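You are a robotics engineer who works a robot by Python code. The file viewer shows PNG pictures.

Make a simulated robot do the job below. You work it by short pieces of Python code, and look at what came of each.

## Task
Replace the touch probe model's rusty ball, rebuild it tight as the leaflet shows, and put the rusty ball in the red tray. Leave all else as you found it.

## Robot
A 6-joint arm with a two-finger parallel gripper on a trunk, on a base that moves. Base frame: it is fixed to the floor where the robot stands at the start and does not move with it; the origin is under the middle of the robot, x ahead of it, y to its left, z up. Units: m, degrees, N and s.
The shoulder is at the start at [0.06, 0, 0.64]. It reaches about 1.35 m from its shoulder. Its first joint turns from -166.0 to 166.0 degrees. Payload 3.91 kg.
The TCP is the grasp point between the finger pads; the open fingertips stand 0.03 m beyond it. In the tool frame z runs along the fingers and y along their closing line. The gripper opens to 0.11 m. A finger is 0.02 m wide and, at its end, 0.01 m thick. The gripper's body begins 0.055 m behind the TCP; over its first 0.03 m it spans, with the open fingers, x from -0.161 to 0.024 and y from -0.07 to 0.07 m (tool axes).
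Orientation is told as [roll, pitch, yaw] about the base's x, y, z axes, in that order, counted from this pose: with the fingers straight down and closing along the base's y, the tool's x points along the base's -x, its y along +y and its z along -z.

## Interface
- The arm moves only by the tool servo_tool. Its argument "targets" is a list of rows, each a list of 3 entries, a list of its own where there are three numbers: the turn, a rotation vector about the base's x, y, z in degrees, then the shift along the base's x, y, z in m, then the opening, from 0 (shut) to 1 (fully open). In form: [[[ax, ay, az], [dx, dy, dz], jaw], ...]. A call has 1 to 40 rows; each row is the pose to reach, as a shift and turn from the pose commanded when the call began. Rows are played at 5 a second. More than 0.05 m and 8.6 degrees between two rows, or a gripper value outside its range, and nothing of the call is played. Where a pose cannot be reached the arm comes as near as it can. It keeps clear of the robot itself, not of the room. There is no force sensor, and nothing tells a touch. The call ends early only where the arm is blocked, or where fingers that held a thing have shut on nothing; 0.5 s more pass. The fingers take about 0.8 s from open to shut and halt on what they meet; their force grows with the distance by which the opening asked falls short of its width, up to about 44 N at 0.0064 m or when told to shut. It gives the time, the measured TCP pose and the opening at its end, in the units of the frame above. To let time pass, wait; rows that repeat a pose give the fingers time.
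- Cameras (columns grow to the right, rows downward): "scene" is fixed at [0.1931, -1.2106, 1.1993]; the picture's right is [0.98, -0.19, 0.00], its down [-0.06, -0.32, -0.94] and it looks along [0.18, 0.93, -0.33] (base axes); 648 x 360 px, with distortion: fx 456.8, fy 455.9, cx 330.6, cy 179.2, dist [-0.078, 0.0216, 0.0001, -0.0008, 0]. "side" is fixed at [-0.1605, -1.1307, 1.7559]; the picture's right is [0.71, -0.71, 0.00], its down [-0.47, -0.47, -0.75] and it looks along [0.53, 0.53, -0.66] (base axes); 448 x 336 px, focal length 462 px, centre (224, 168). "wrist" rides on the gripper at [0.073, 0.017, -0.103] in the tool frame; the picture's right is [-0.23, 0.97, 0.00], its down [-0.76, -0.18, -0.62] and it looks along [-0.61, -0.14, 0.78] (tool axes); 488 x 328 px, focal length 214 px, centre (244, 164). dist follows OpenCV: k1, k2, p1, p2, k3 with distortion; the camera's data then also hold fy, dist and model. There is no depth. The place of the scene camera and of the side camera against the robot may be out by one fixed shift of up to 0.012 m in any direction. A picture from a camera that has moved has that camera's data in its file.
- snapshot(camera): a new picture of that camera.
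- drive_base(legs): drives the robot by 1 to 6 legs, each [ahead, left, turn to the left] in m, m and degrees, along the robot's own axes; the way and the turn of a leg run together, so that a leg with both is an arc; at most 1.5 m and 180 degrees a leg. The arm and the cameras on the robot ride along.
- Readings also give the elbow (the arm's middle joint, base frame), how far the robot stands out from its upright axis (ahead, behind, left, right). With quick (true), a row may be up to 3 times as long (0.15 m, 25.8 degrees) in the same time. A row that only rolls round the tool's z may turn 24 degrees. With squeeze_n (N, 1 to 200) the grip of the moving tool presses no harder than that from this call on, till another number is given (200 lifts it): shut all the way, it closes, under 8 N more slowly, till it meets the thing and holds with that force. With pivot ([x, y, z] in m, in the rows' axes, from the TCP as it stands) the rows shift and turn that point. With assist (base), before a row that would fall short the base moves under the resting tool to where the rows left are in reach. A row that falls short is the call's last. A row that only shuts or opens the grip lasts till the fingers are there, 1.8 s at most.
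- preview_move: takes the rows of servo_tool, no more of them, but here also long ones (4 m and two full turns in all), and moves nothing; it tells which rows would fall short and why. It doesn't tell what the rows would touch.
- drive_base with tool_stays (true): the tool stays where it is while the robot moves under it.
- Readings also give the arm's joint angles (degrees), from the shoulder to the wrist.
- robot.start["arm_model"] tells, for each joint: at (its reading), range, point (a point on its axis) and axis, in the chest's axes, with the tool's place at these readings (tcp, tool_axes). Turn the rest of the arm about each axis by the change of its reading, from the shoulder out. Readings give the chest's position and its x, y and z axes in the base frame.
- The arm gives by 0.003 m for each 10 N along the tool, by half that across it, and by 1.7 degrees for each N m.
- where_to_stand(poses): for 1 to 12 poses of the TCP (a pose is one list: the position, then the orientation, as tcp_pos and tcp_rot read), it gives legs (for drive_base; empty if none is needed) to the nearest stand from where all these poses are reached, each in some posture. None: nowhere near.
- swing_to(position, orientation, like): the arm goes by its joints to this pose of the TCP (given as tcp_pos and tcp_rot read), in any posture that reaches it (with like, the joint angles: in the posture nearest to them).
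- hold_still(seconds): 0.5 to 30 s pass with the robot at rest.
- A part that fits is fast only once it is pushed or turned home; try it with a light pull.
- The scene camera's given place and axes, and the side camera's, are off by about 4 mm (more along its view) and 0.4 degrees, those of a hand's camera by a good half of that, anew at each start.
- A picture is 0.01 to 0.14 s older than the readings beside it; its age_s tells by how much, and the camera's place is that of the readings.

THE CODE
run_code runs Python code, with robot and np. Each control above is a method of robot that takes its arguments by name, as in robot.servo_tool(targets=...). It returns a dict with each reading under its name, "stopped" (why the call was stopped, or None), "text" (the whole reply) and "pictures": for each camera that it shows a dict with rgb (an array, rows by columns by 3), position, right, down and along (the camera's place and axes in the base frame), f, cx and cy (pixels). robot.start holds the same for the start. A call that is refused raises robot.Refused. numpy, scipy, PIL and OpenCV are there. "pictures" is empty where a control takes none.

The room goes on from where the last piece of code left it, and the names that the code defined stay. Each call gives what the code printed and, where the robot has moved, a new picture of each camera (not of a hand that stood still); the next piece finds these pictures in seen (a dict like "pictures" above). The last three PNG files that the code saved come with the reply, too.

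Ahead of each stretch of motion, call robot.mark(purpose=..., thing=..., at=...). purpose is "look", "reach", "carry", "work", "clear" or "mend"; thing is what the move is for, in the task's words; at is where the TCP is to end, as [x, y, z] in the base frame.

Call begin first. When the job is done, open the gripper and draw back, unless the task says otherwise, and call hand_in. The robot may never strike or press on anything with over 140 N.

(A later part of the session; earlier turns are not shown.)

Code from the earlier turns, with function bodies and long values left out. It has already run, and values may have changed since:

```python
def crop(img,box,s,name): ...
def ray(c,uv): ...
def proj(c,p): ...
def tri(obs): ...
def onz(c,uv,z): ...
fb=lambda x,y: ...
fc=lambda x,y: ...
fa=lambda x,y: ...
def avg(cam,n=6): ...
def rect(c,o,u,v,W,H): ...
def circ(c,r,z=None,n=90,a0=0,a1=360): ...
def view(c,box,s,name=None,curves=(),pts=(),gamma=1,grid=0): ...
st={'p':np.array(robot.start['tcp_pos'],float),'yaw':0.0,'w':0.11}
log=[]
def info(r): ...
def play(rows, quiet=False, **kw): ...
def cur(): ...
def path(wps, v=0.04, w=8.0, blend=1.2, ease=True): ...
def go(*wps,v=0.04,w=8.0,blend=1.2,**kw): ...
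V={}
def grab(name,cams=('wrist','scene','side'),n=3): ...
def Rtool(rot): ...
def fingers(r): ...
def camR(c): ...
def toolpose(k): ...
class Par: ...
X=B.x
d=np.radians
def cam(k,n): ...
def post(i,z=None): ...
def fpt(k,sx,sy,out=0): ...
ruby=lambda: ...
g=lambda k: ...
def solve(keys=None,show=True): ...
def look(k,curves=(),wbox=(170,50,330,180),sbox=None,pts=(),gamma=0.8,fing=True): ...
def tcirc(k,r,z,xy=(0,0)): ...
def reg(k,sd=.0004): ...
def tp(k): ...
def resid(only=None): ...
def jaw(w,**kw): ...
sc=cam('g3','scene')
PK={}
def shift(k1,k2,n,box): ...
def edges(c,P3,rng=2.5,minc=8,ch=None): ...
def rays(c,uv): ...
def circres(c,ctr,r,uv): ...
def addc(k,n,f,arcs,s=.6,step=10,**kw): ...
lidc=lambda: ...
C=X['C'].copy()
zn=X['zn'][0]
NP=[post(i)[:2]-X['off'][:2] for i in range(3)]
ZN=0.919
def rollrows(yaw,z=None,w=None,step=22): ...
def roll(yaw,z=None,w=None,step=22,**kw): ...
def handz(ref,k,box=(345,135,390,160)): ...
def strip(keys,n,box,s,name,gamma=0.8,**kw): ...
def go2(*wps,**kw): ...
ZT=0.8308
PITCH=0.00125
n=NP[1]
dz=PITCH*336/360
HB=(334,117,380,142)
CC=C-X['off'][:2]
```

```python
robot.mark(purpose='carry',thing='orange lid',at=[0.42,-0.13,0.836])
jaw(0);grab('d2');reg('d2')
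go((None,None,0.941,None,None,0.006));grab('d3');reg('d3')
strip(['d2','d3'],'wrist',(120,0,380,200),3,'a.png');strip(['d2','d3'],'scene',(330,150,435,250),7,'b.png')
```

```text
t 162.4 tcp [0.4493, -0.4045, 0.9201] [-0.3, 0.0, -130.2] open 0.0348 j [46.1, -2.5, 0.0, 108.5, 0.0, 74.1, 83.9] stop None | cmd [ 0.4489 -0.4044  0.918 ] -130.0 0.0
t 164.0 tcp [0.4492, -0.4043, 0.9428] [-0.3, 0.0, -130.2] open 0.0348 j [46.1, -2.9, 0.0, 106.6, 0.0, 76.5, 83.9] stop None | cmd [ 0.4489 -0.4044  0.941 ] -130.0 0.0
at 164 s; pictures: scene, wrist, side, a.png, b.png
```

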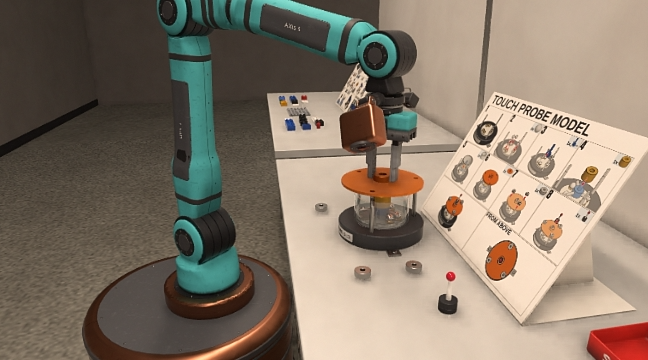

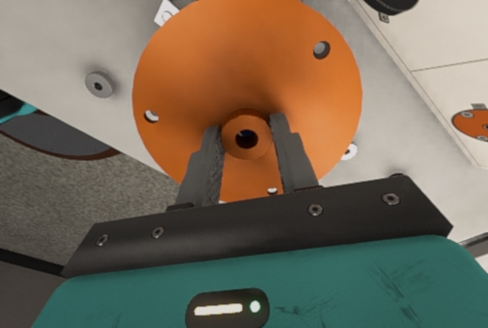

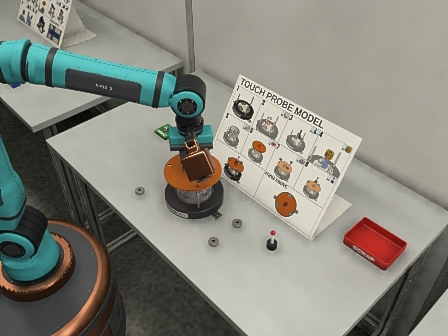

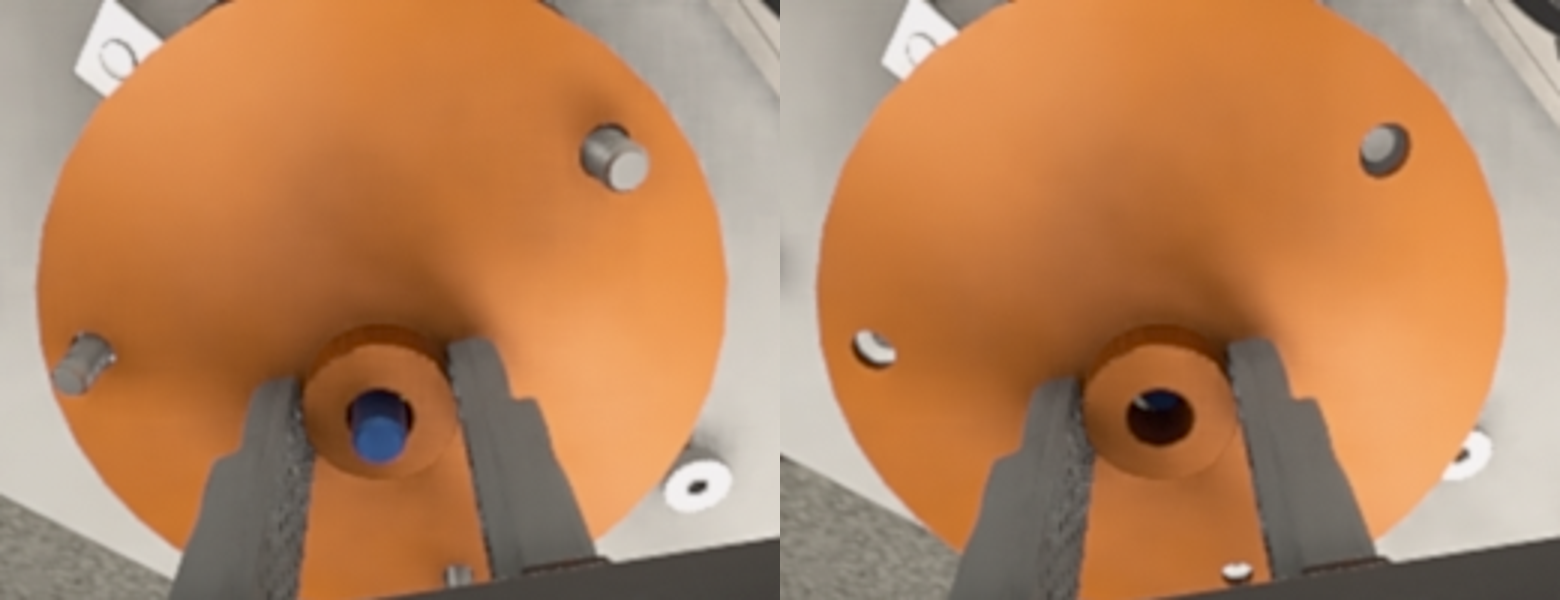

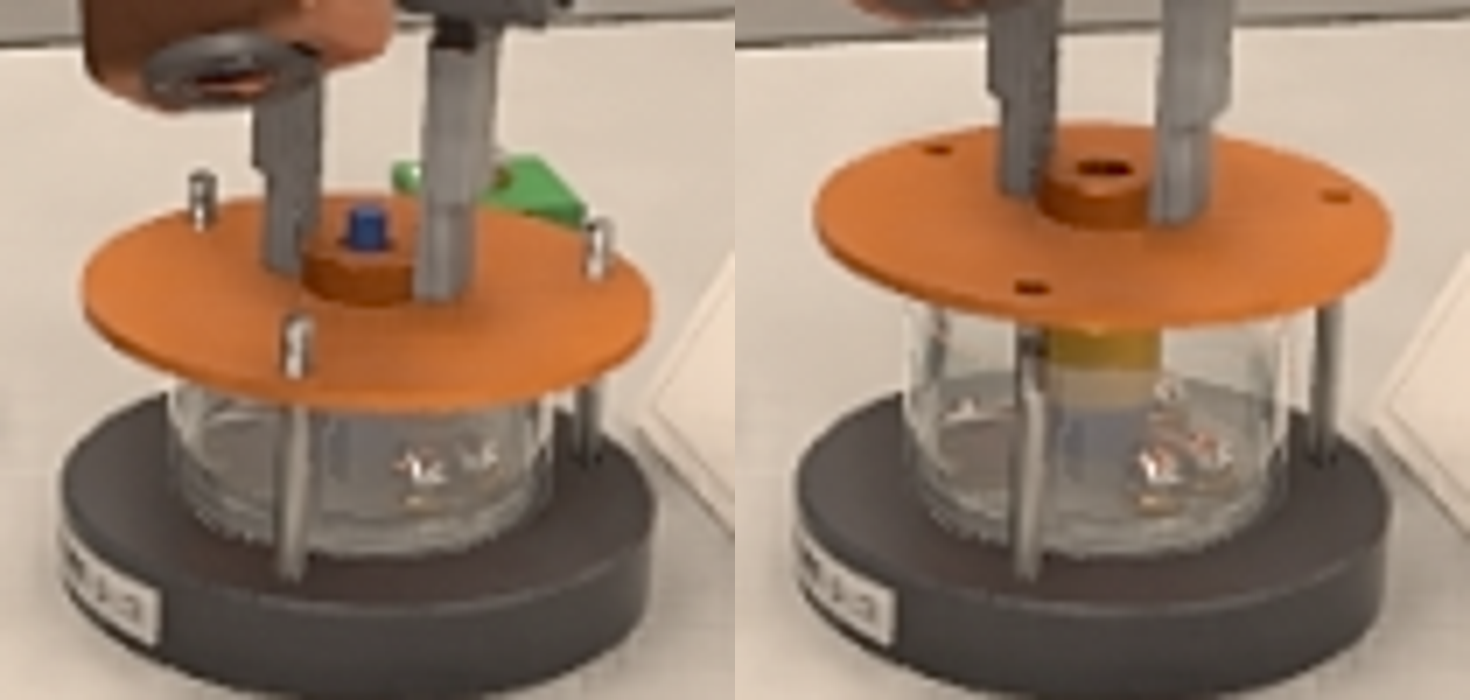

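```python
go((None,None,0.972,None,None,0.015),(0.435,-0.25,0.972,None,None),(0.42,-0.13,0.91,None,None),(None,None,0.85,None,None,0.03),(None,None,0.839,None,None,0.006))
grab('d4');reg('d4')
go((None,None,0.835,None,None,0.003),blend=0.5)
grab('d5');reg('d5')
q=proj(cam('d5','scene'),st['p']+[0,0,0.08]);box=(q[0]-35,q[1]-40,q[0]+35,q[1]+10)
print('hand z',handz('d4','d5',box),'lid in hand',shift('d3','d5','wrist',(308,36,334,62)),shift('d4','d5','wrist',(140,104,165,128)))
strip(['d4','d5'],'wrist',(120,0,380,200),3,'a.png');strip(['d5'],'scene',(330,150,435,250),10,'b.png');strip(['d5'],'side',(150,140,240,230),11,'c.png')
```

```text
t 167.4 tcp [0.4195, -0.1303, 0.8423] [-0.3, 0.0, -130.2] open 0.0348 j [19.9, -18.1, 0.0, 130.9, 0.1, 67.4, 110.2] stop None | cmd [ 0.42  -0.13   0.839] -130.0 0.0
t 168.1 tcp [0.4196, -0.1287, 0.84] [-0.3, 0.0, -130.2] open 0.0348 j [19.9, -18.0, 0.0, 131.2, 0.1, 67.0, 110.1] stop None | cmd [ 0.42  -0.13   0.835] -130.0 0.0
hand z (np.float64(0.8365807675460604), 0.965) lid in hand (array([-0.15, -0.23]), 0.747) (array([-0.31,  0.23]), 0.962)
at 168 s; pictures: scene, wrist, side, a.png, b.png, c.png
```

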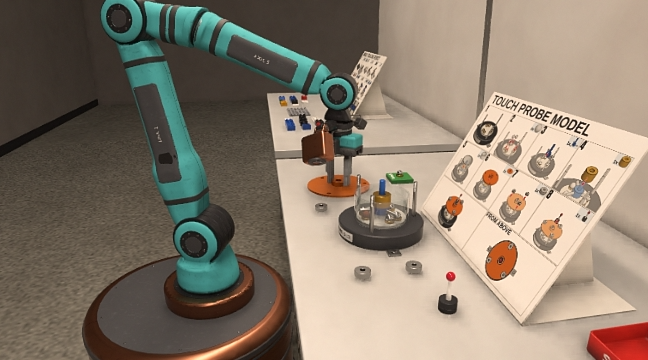

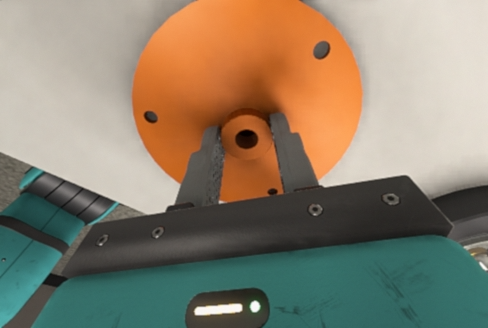

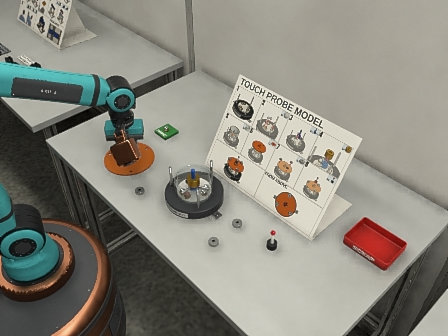

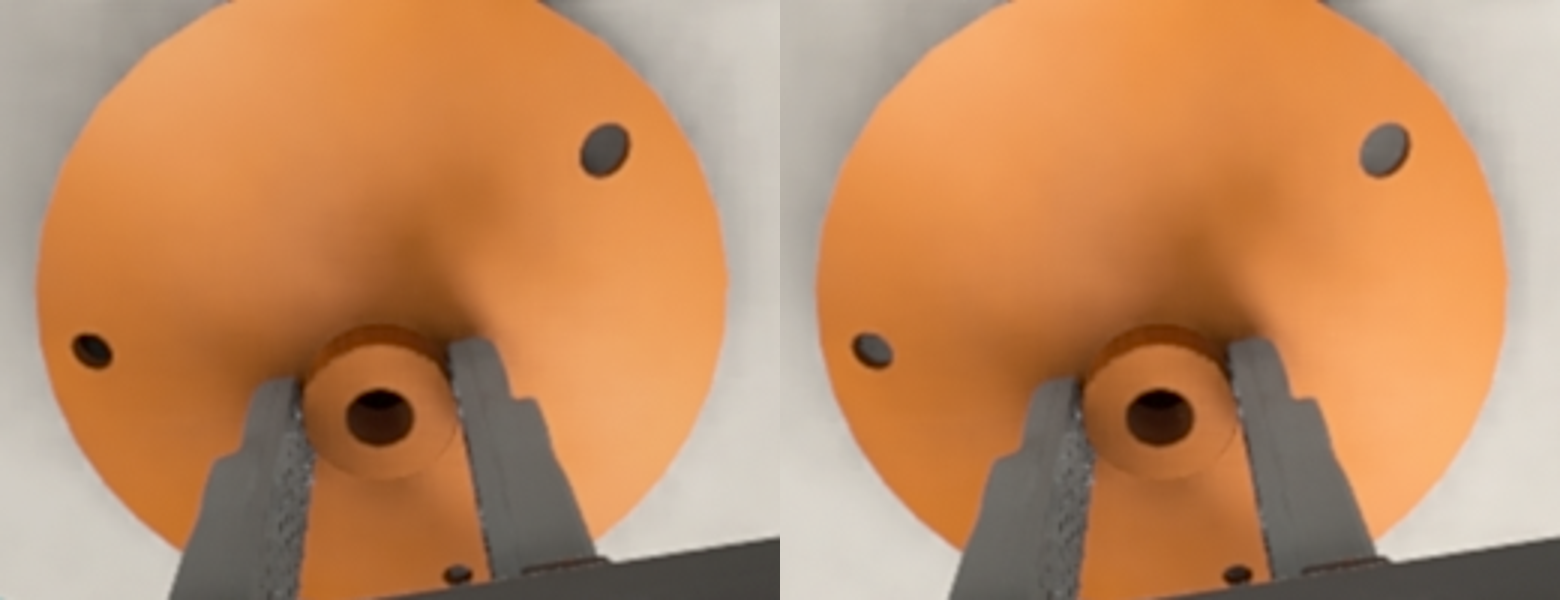

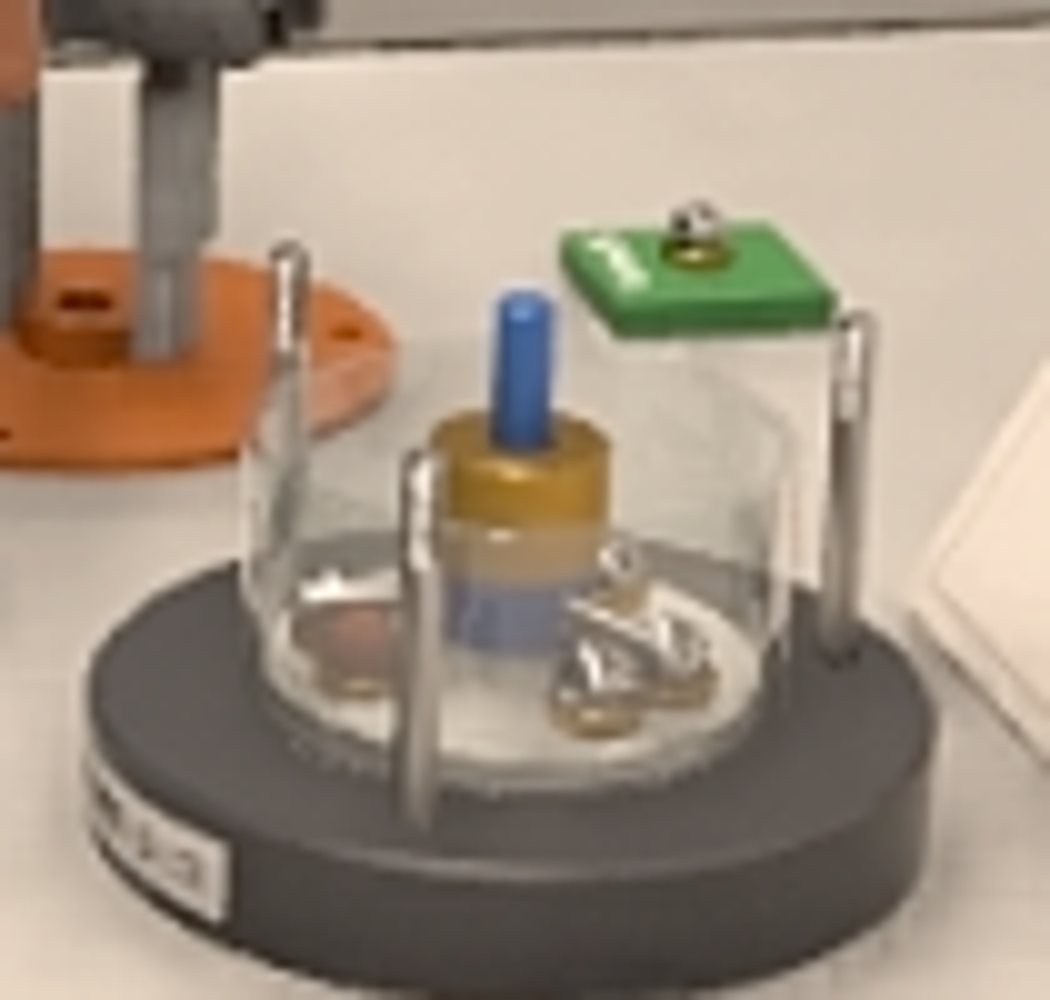

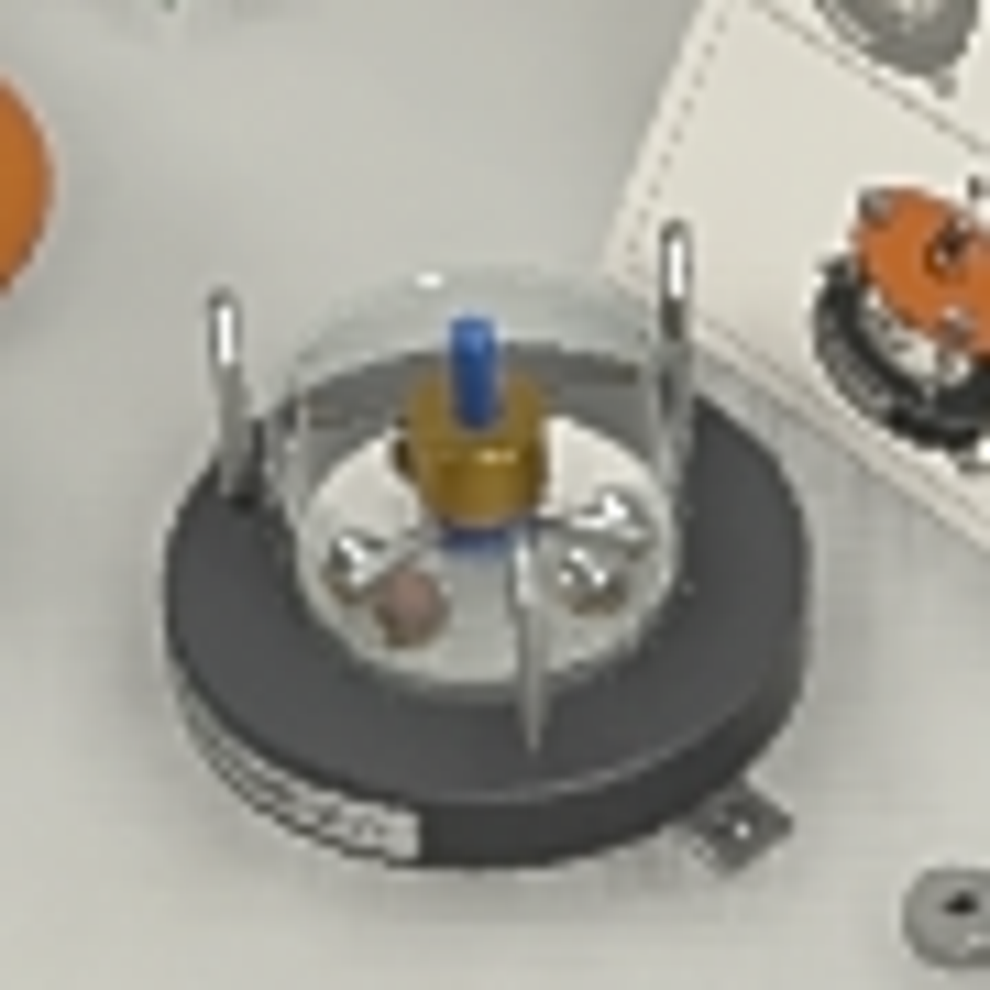

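```python
PK['lid']=(0.42,-0.13,0.8363,-130)
robot.mark(purpose='clear',thing='orange lid',at=[0.42,-0.13,0.87])
play([[0.42,-0.13,0.8360,-130,0.048]]);grab('d6');reg('d6')
AR=-62.3;u=np.array([np.cos(d(AR)),np.sin(d(AR))]);RG=CC+0.052*u
robot.mark(purpose='reach',thing='clear ring',at=[RG[0],RG[1],0.892])
go((None,None,0.87,None,None,0.025),(0.43,-0.20,0.975,-136,None),(RG[0],RG[1],0.975,AR-90,0.03),(None,None,0.945,None,None,0.02))
look('k1',[circ(C,0.054,0.8825),circ(C,0.054,0.83)],wbox=(100,30,300,190),fing=False)
view(cam('k1','wrist'),(100,30,300,190),6,'c.png',grid=10);
```

```text
t 169.0 tcp [0.42, -0.1288, 0.8403] [0.1, 0.1, -130.1] open 0.0482 j [19.9, -18.1, 0.0, 131.3, 0.2, 66.6, 110.1] stop None | cmd [ 0.42  -0.13   0.836] -130.0 0.048
t 172.5 tcp [0.4728, -0.45, 0.9475] [-0.2, 0.0, -152.2] open 0.0294 j [47.5, 1.8, 0.0, 101.1, 0.1, 77.1, 104.6] stop None | cmd [ 0.4731 -0.4504  0.945 ] -152.3 0.03
camtool [ 0.4732 -0.4503  0.9465] [  -0.0989    0.0012 -152.0738]
at 173 s; pictures: scene, wrist, side, a.png, b.png, c.png
```

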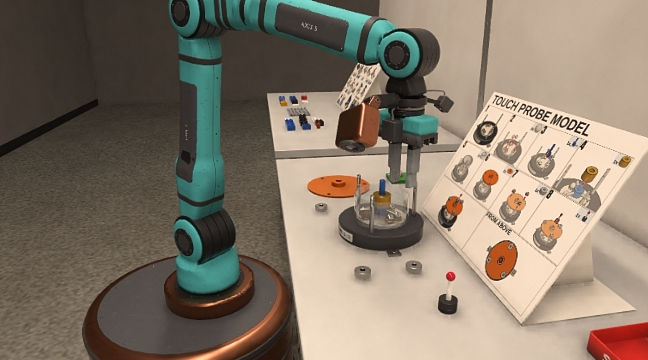

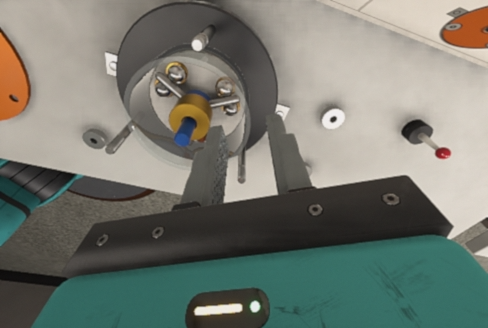

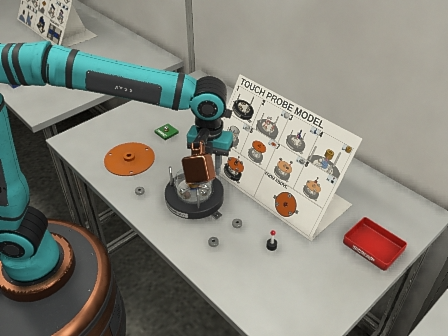

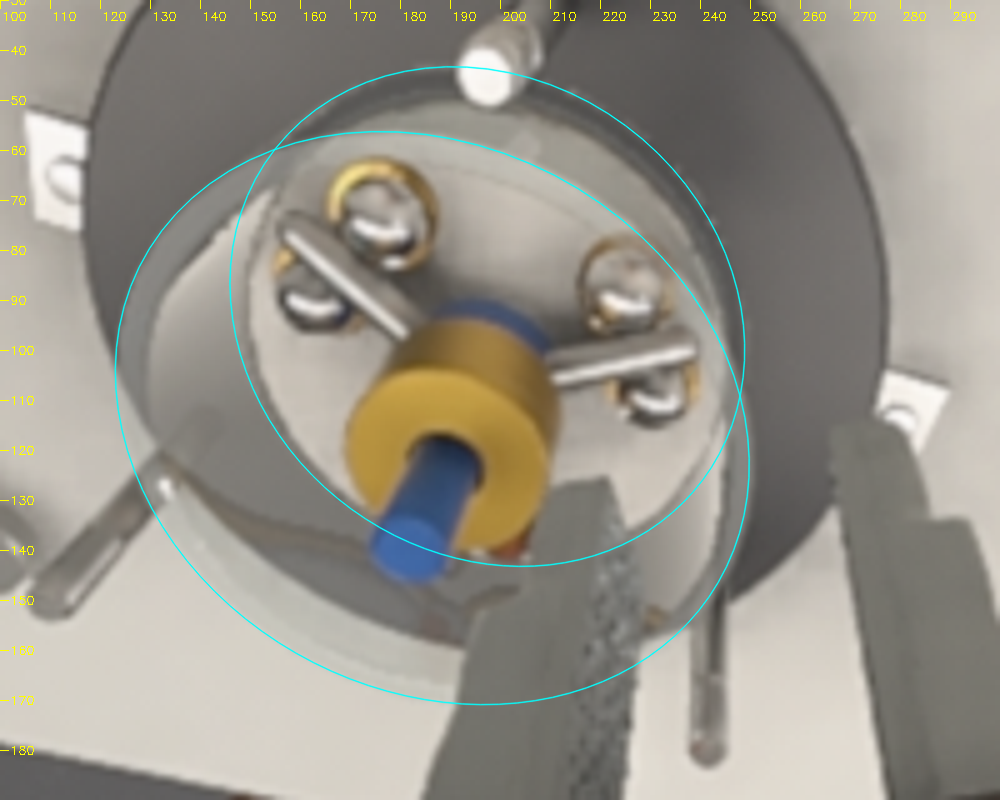

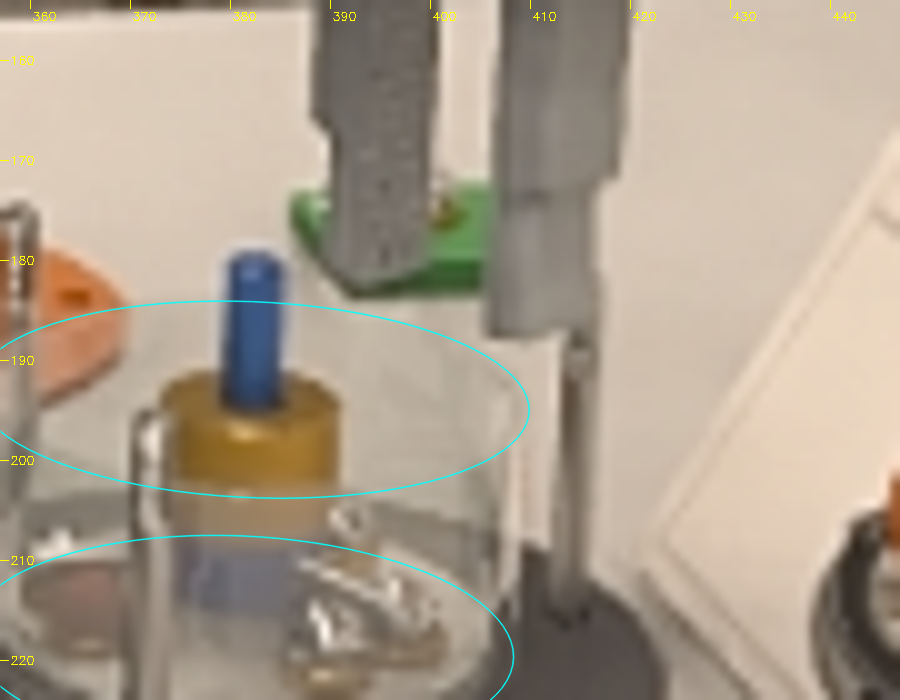

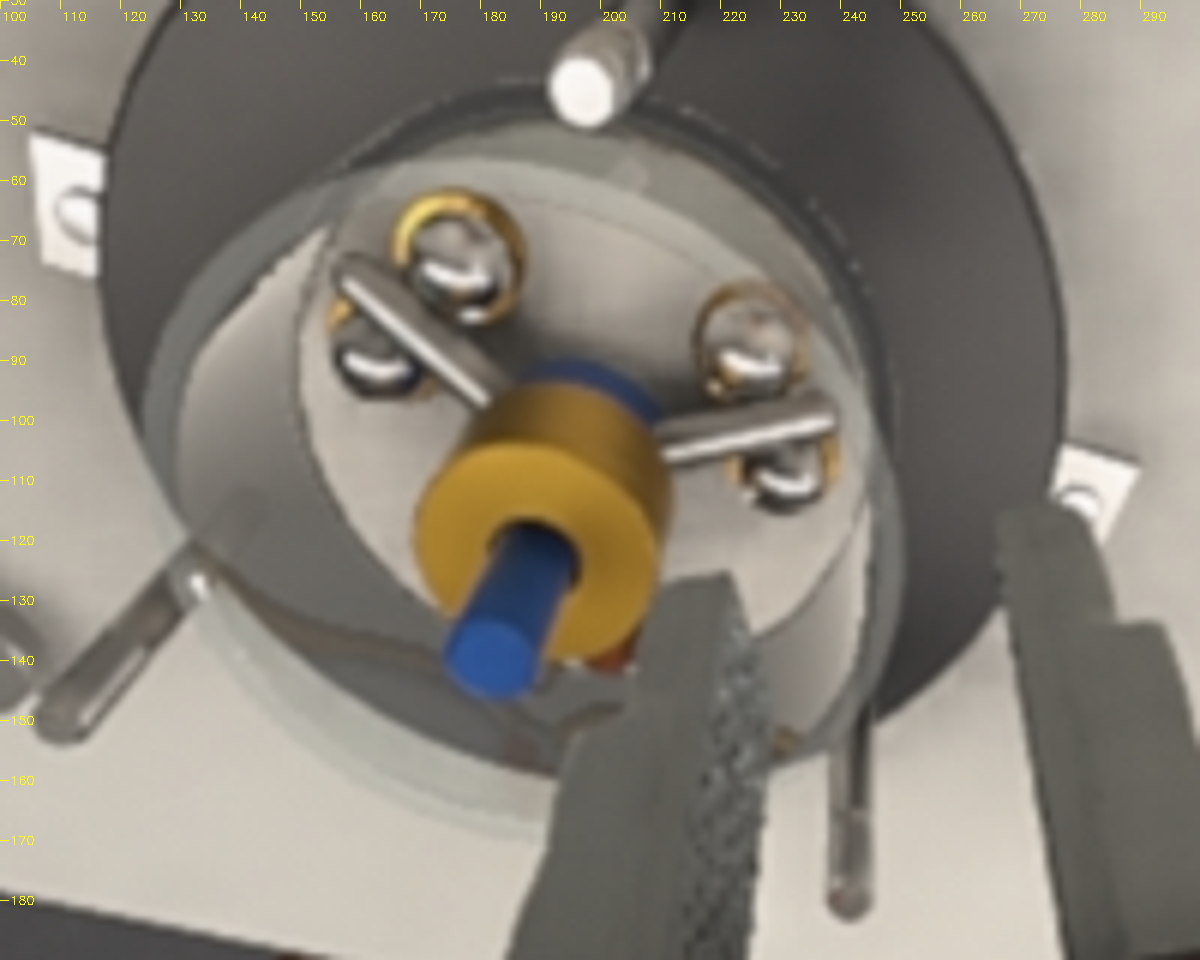

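```python
RG=CC+0.0512*u
go((RG[0],RG[1],0.915,None,0.02,0.02),(None,None,0.8915,None,None,0.012))
look('k2',[circ(C,0.054,0.8825),circ(C,0.049,0.8825)],wbox=(70,30,300,210))
```

```text
t 174.0 tcp [0.4725, -0.448, 0.8936] [-0.2, 0.0, -152.2] open 0.0217 j [47.6, 2.6, 0.0, 105.7, 0.1, 71.7, 104.6] stop None | cmd [ 0.4727 -0.4497  0.8915] -152.3 0.02
camtool [ 0.4728 -0.4496  0.893 ] [  -0.2047    0.0396 -152.1941]
at 174 s; pictures: scene, wrist, side, a.png, b.png
```

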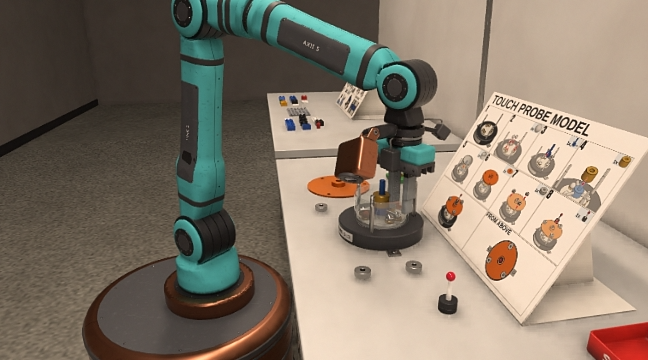

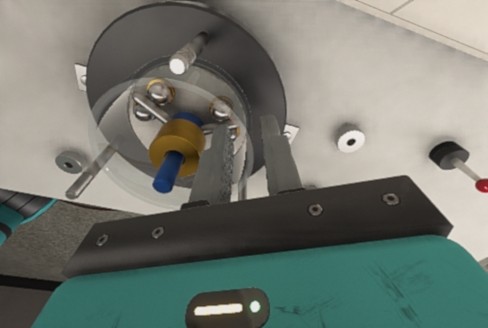

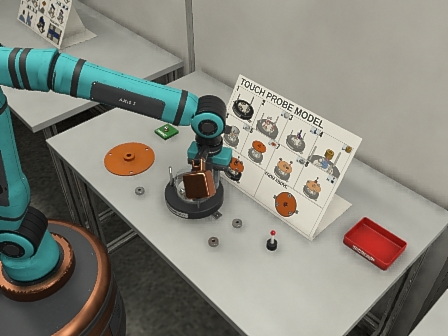

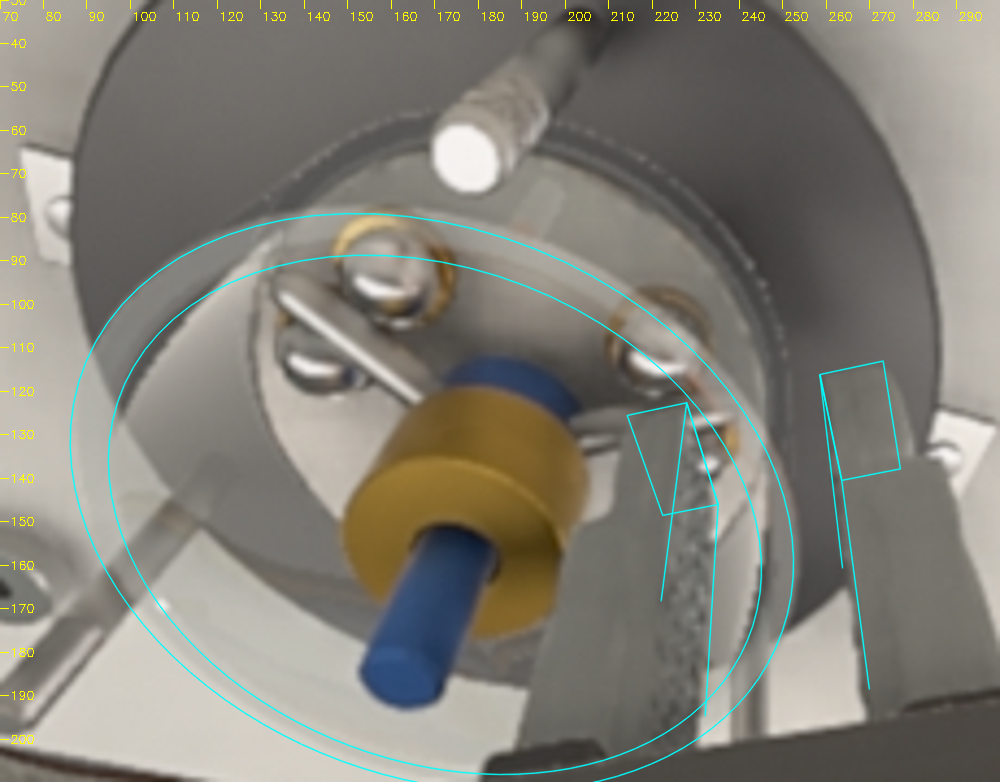

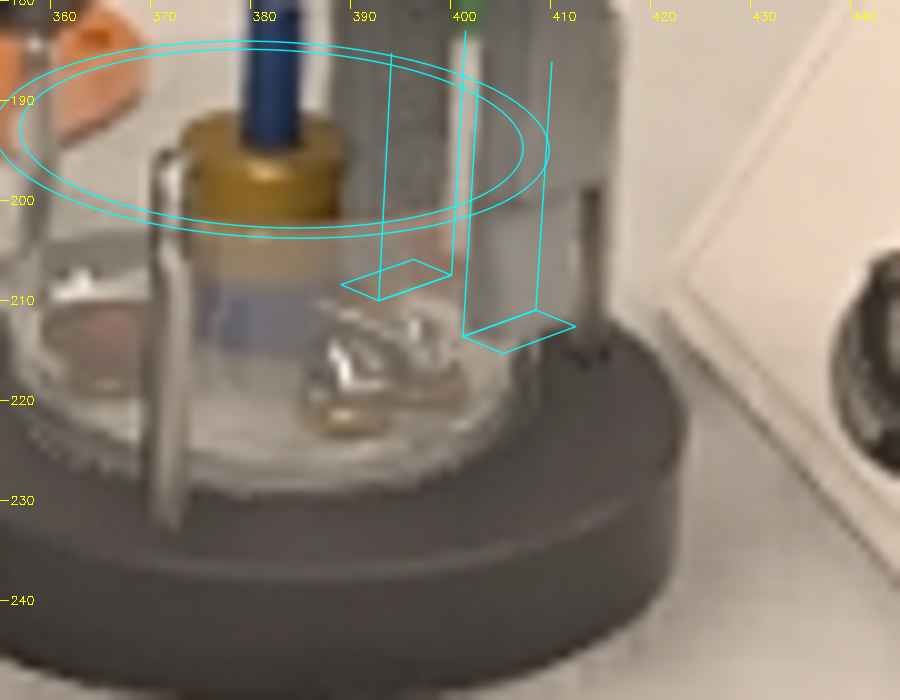

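```python
RG=CC+0.0516*u
robot.mark(purpose='carry',thing='clear ring',at=[0.375,-0.73,0.862])
play([[RG[0],RG[1],0.8915,AR-90,0.0]],squeeze_n=35);grab('k3');reg('k3')
go((None,None,0.9035,None,None,0.005));grab('k4');reg('k4')
strip(['k3','k4'],'wrist',(70,30,300,210),3.4,'a.png');strip(['k3','k4'],'scene',(330,160,435,250),7,'b.png')
print(shift('k3','k4','wrist',(82,110,100,150)))
```

```text
t 175.2 tcp [0.4729, -0.4482, 0.8934] [0.0, 0.2, -152.2] open 0.0044 j [47.6, 2.6, 0.0, 105.8, 0.3, 71.5, 104.5] stop None | cmd [ 0.4729 -0.45    0.8915] -152.3 0.0
t 176.6 tcp [0.4723, -0.4509, 0.9056] [0.1, 0.3, -152.2] open 0.0044 j [47.7, 2.4, 0.0, 104.7, 0.3, 72.7, 104.4] stop None | cmd [ 0.4729 -0.45    0.9035] -152.3 0.0
(array([ 5.88, -6.79]), 0.928)
at 177 s; pictures: scene, wrist, side, a.png, b.png
```

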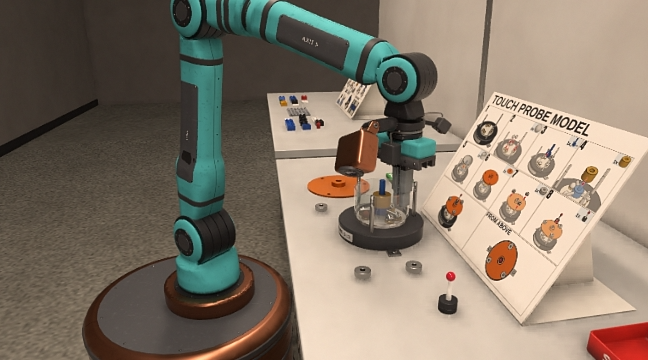

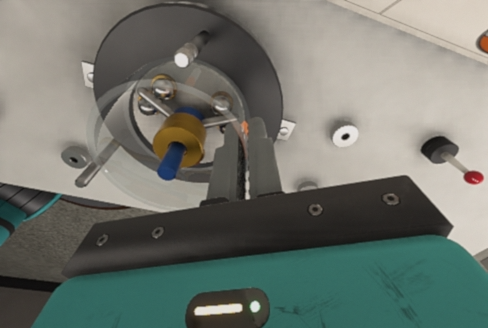

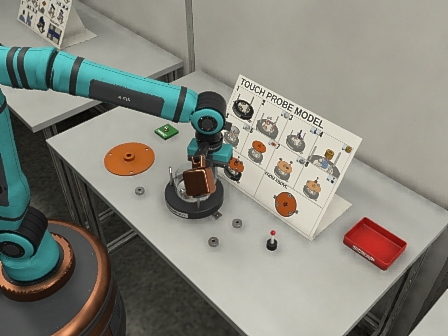

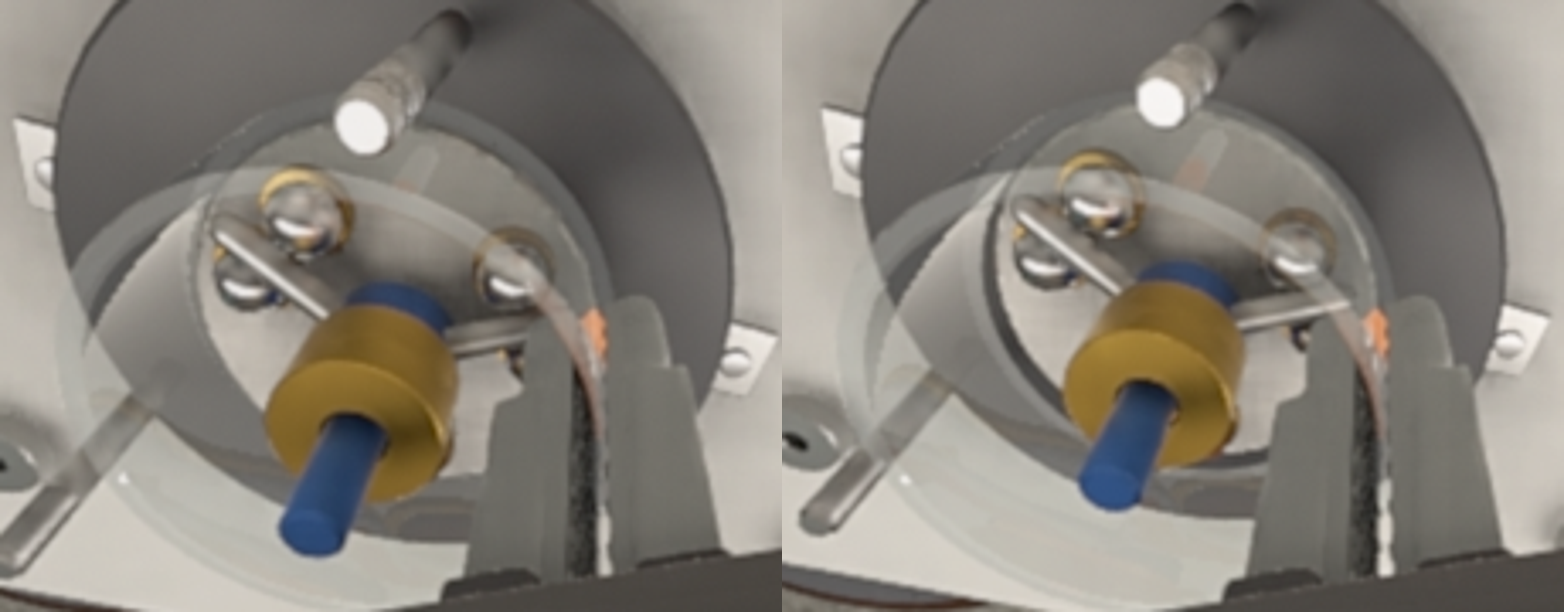

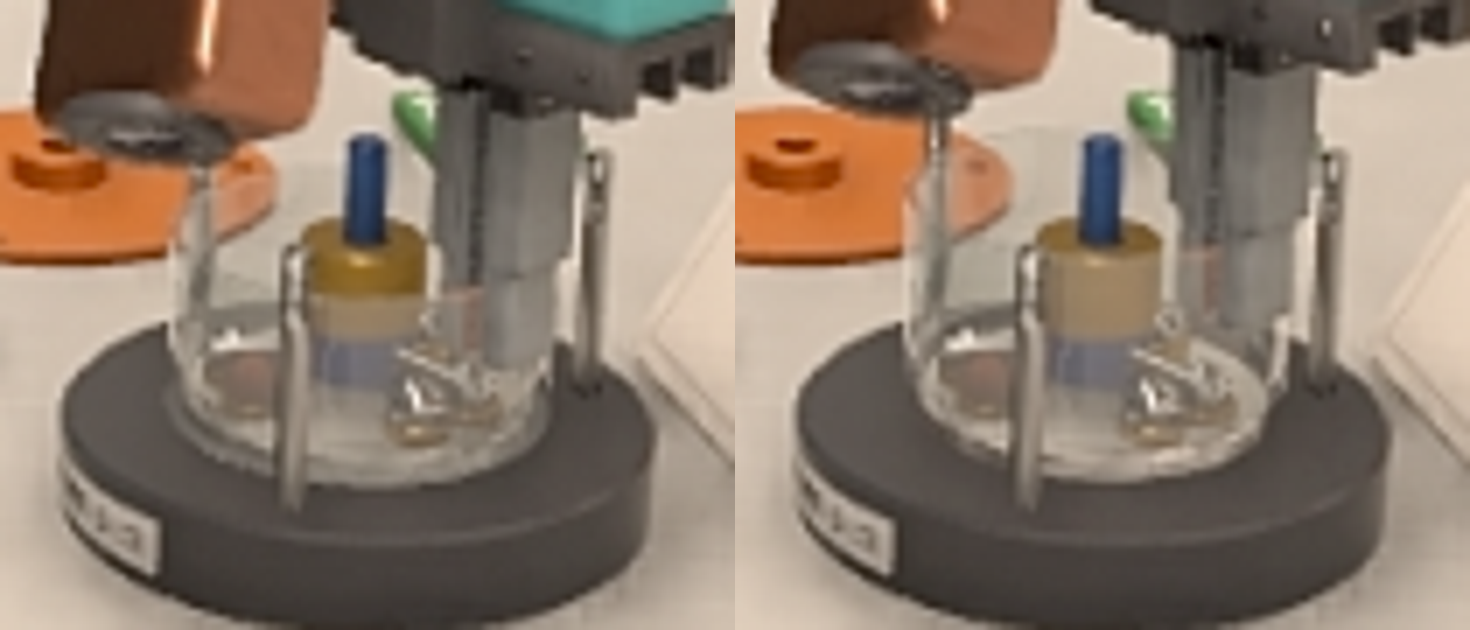

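```python
go((None,None,0.925,None,None,0.01),(None,None,0.995,None,None,0.03),(0.42,-0.60,0.995,None,None),(0.375,-0.73,0.93,None,None),(None,None,0.875,None,None,0.03),(None,None,0.8645,None,None,0.006))
grab('k5');reg('k5')
go((None,None,0.861,None,None,0.003),blend=0.5)
grab('k6');reg('k6')
def hbox(k):
    q=proj(sc,V[k]['st']['p']+[0,0,0.08]);return (q[0]-35,q[1]-25,q[0]+35,q[1]+15)
print('hand z',handz('k5','k6',hbox('k5')))
strip(['k4','k6'],'wrist',(70,30,300,210),3.4,'a.png');strip(['k5','k6'],'scene',(310,230,440,335),6,'b.png')
```

```text
t 180.6 tcp [0.373, -0.73, 0.8681] [0.1, 0.3, -152.2] open 0.0044 j [66.8, 20.5, 0.0, 85.2, 0.3, 74.1, 85.2] stop None | cmd [ 0.375  -0.73    0.8645] -152.3 0.0
t 181.3 tcp [0.3747, -0.7297, 0.8645] [0.1, 0.2, -152.2] open 0.0044 j [66.8, 20.5, 0.0, 85.4, 0.3, 73.9, 85.3] stop None | cmd [ 0.375 -0.73   0.861] -152.3 0.0
hand z (np.float64(0.8614135436943835), 0.983)
at 181 s; pictures: scene, wrist, side, a.png, b.png
```

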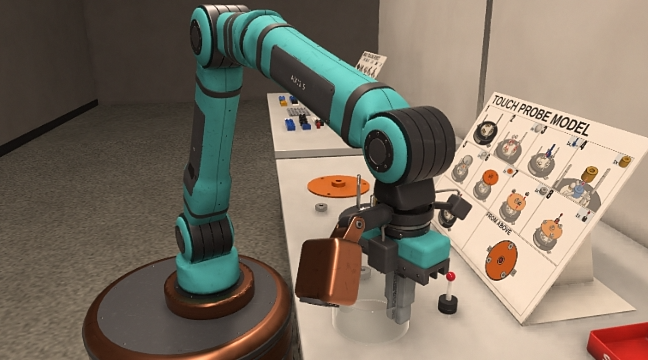

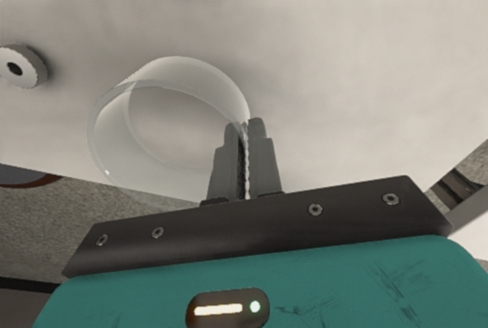

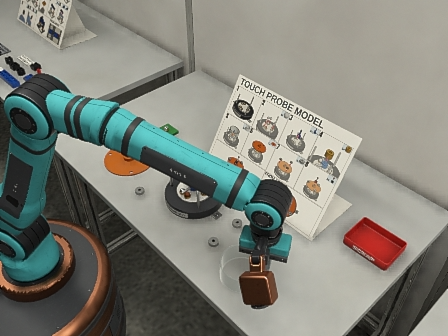

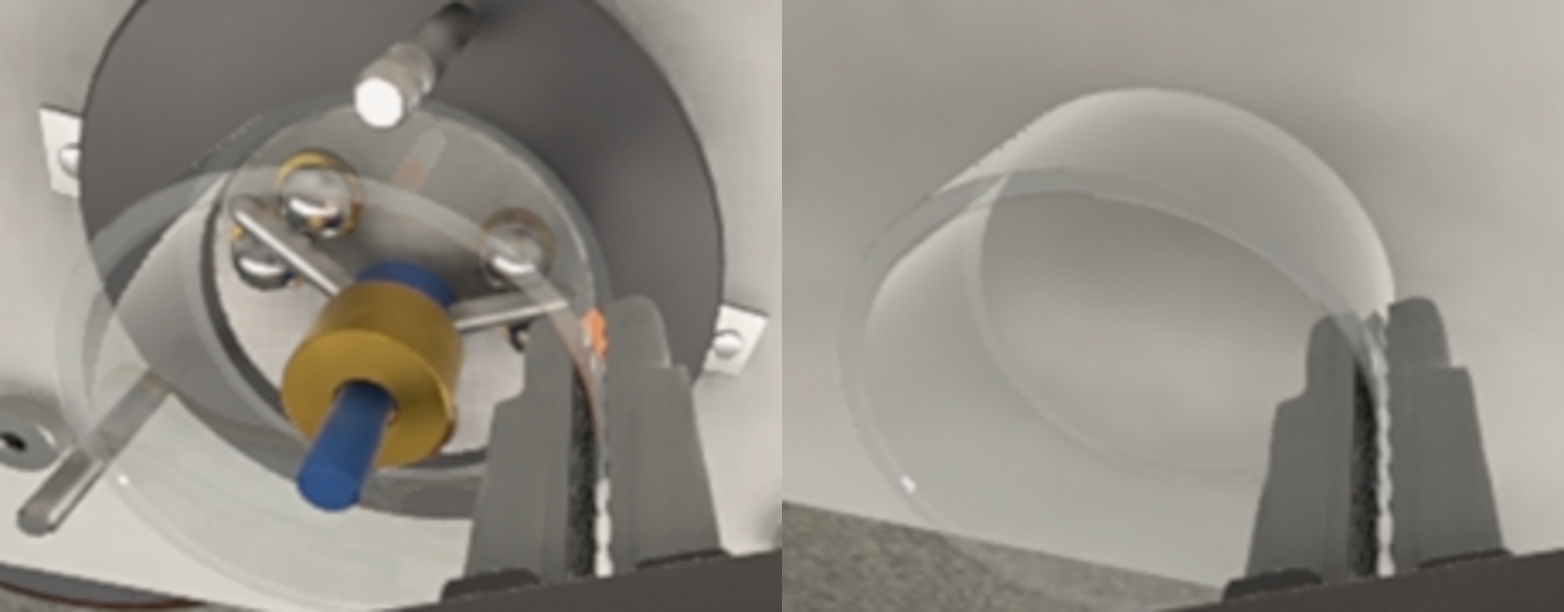

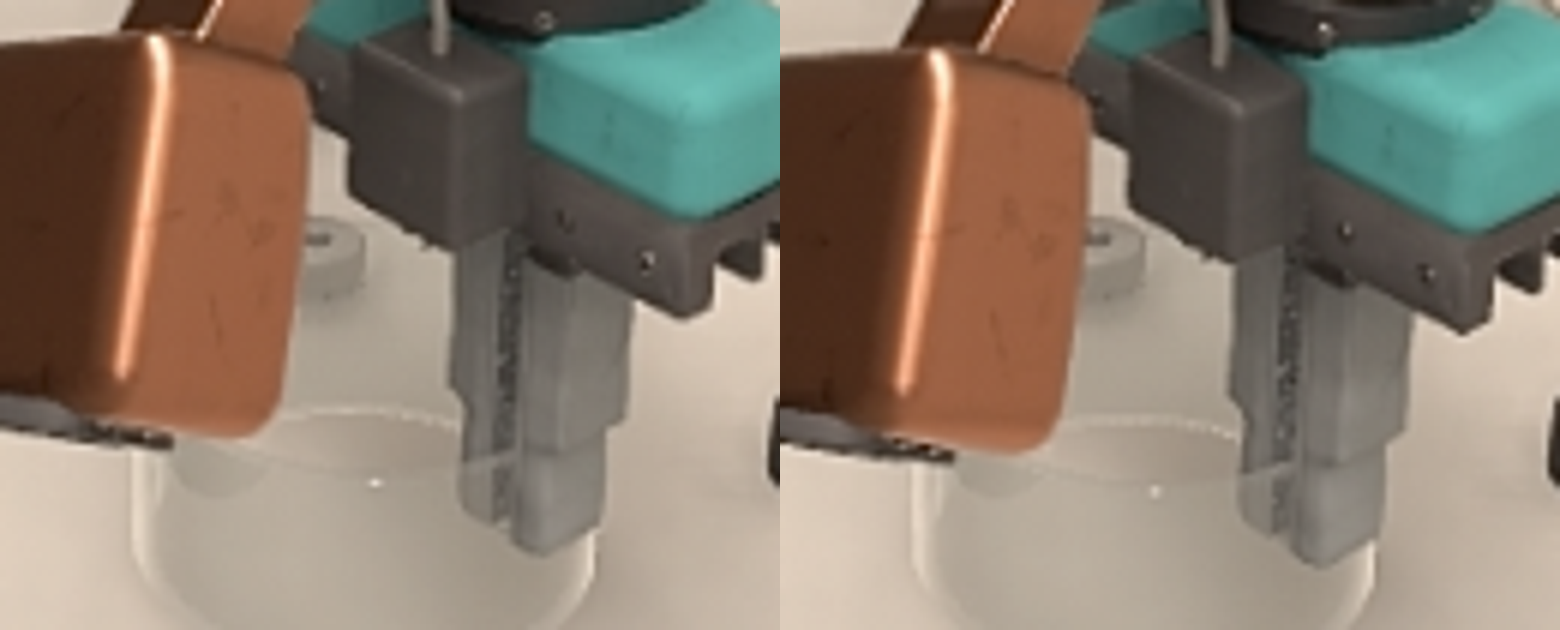

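```python
go((None,None,0.8595,None,None,0.003),blend=0.4)
grab('k7');reg('k7');print(handz('k5','k7',hbox('k5')))
PK['ring']=(0.375,-0.73,0.8595,AR-90)
robot.mark(purpose='clear',thing='clear ring',at=[0.375,-0.73,0.91])
jaw(0.022);grab('k8');reg('k8')
robot.mark(purpose='reach',thing='blue carrier with its brass weight',at=[CC[0],CC[1],0.916])
go((None,None,0.905,None,None,0.02),(0.39,-0.66,0.97,-145,0.03),(CC[0],CC[1],0.97,-120,0.032),(None,None,0.945,None,None,0.02))
look('c1',[circ(C,0.006,0.908),circ(C,0.018,0.881),circ(C,0.018,0.857,a0=170,a1=340),circ(C,0.016,0.842,a0=170,a1=340)],wbox=(150,30,350,190),sbox=(345,165,425,235),fing=False)
strip(['k7','k8'],'wrist',(70,30,300,210),3.4,'c.png')
```

```text
t 181.8 tcp [0.3746, -0.7301, 0.8644] [-0.1, 0.2, -152.2] open 0.0044 j [66.8, 20.6, 0.0, 85.3, 0.2, 74.0, 85.4] stop None | cmd [ 0.375  -0.73    0.8595] -152.3 0.0
(np.float64(0.861079872742425), 0.984)
t 182.6 tcp [0.3751, -0.7302, 0.8634] [-0.4, 0.1, -152.2] open 0.0226 j [66.7, 20.7, 0.0, 85.3, 0.1, 74.0, 85.5] stop None | cmd [ 0.375  -0.73    0.8595] -152.3 0.022
t 185.8 tcp [0.4494, -0.4046, 0.9465] [0.2, -0.2, -119.9] open 0.0314 j [46.1, -3.1, 0.0, 106.3, 0.0, 76.6, 73.8] stop None | cmd [ 0.4489 -0.4044  0.945 ] -120.0 0.032
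camtool [ 0.449  -0.4042  0.9465] [   0.187     0.0577 -119.9777]
at 186 s; pictures: scene, wrist, side, a.png, b.png, c.png
```

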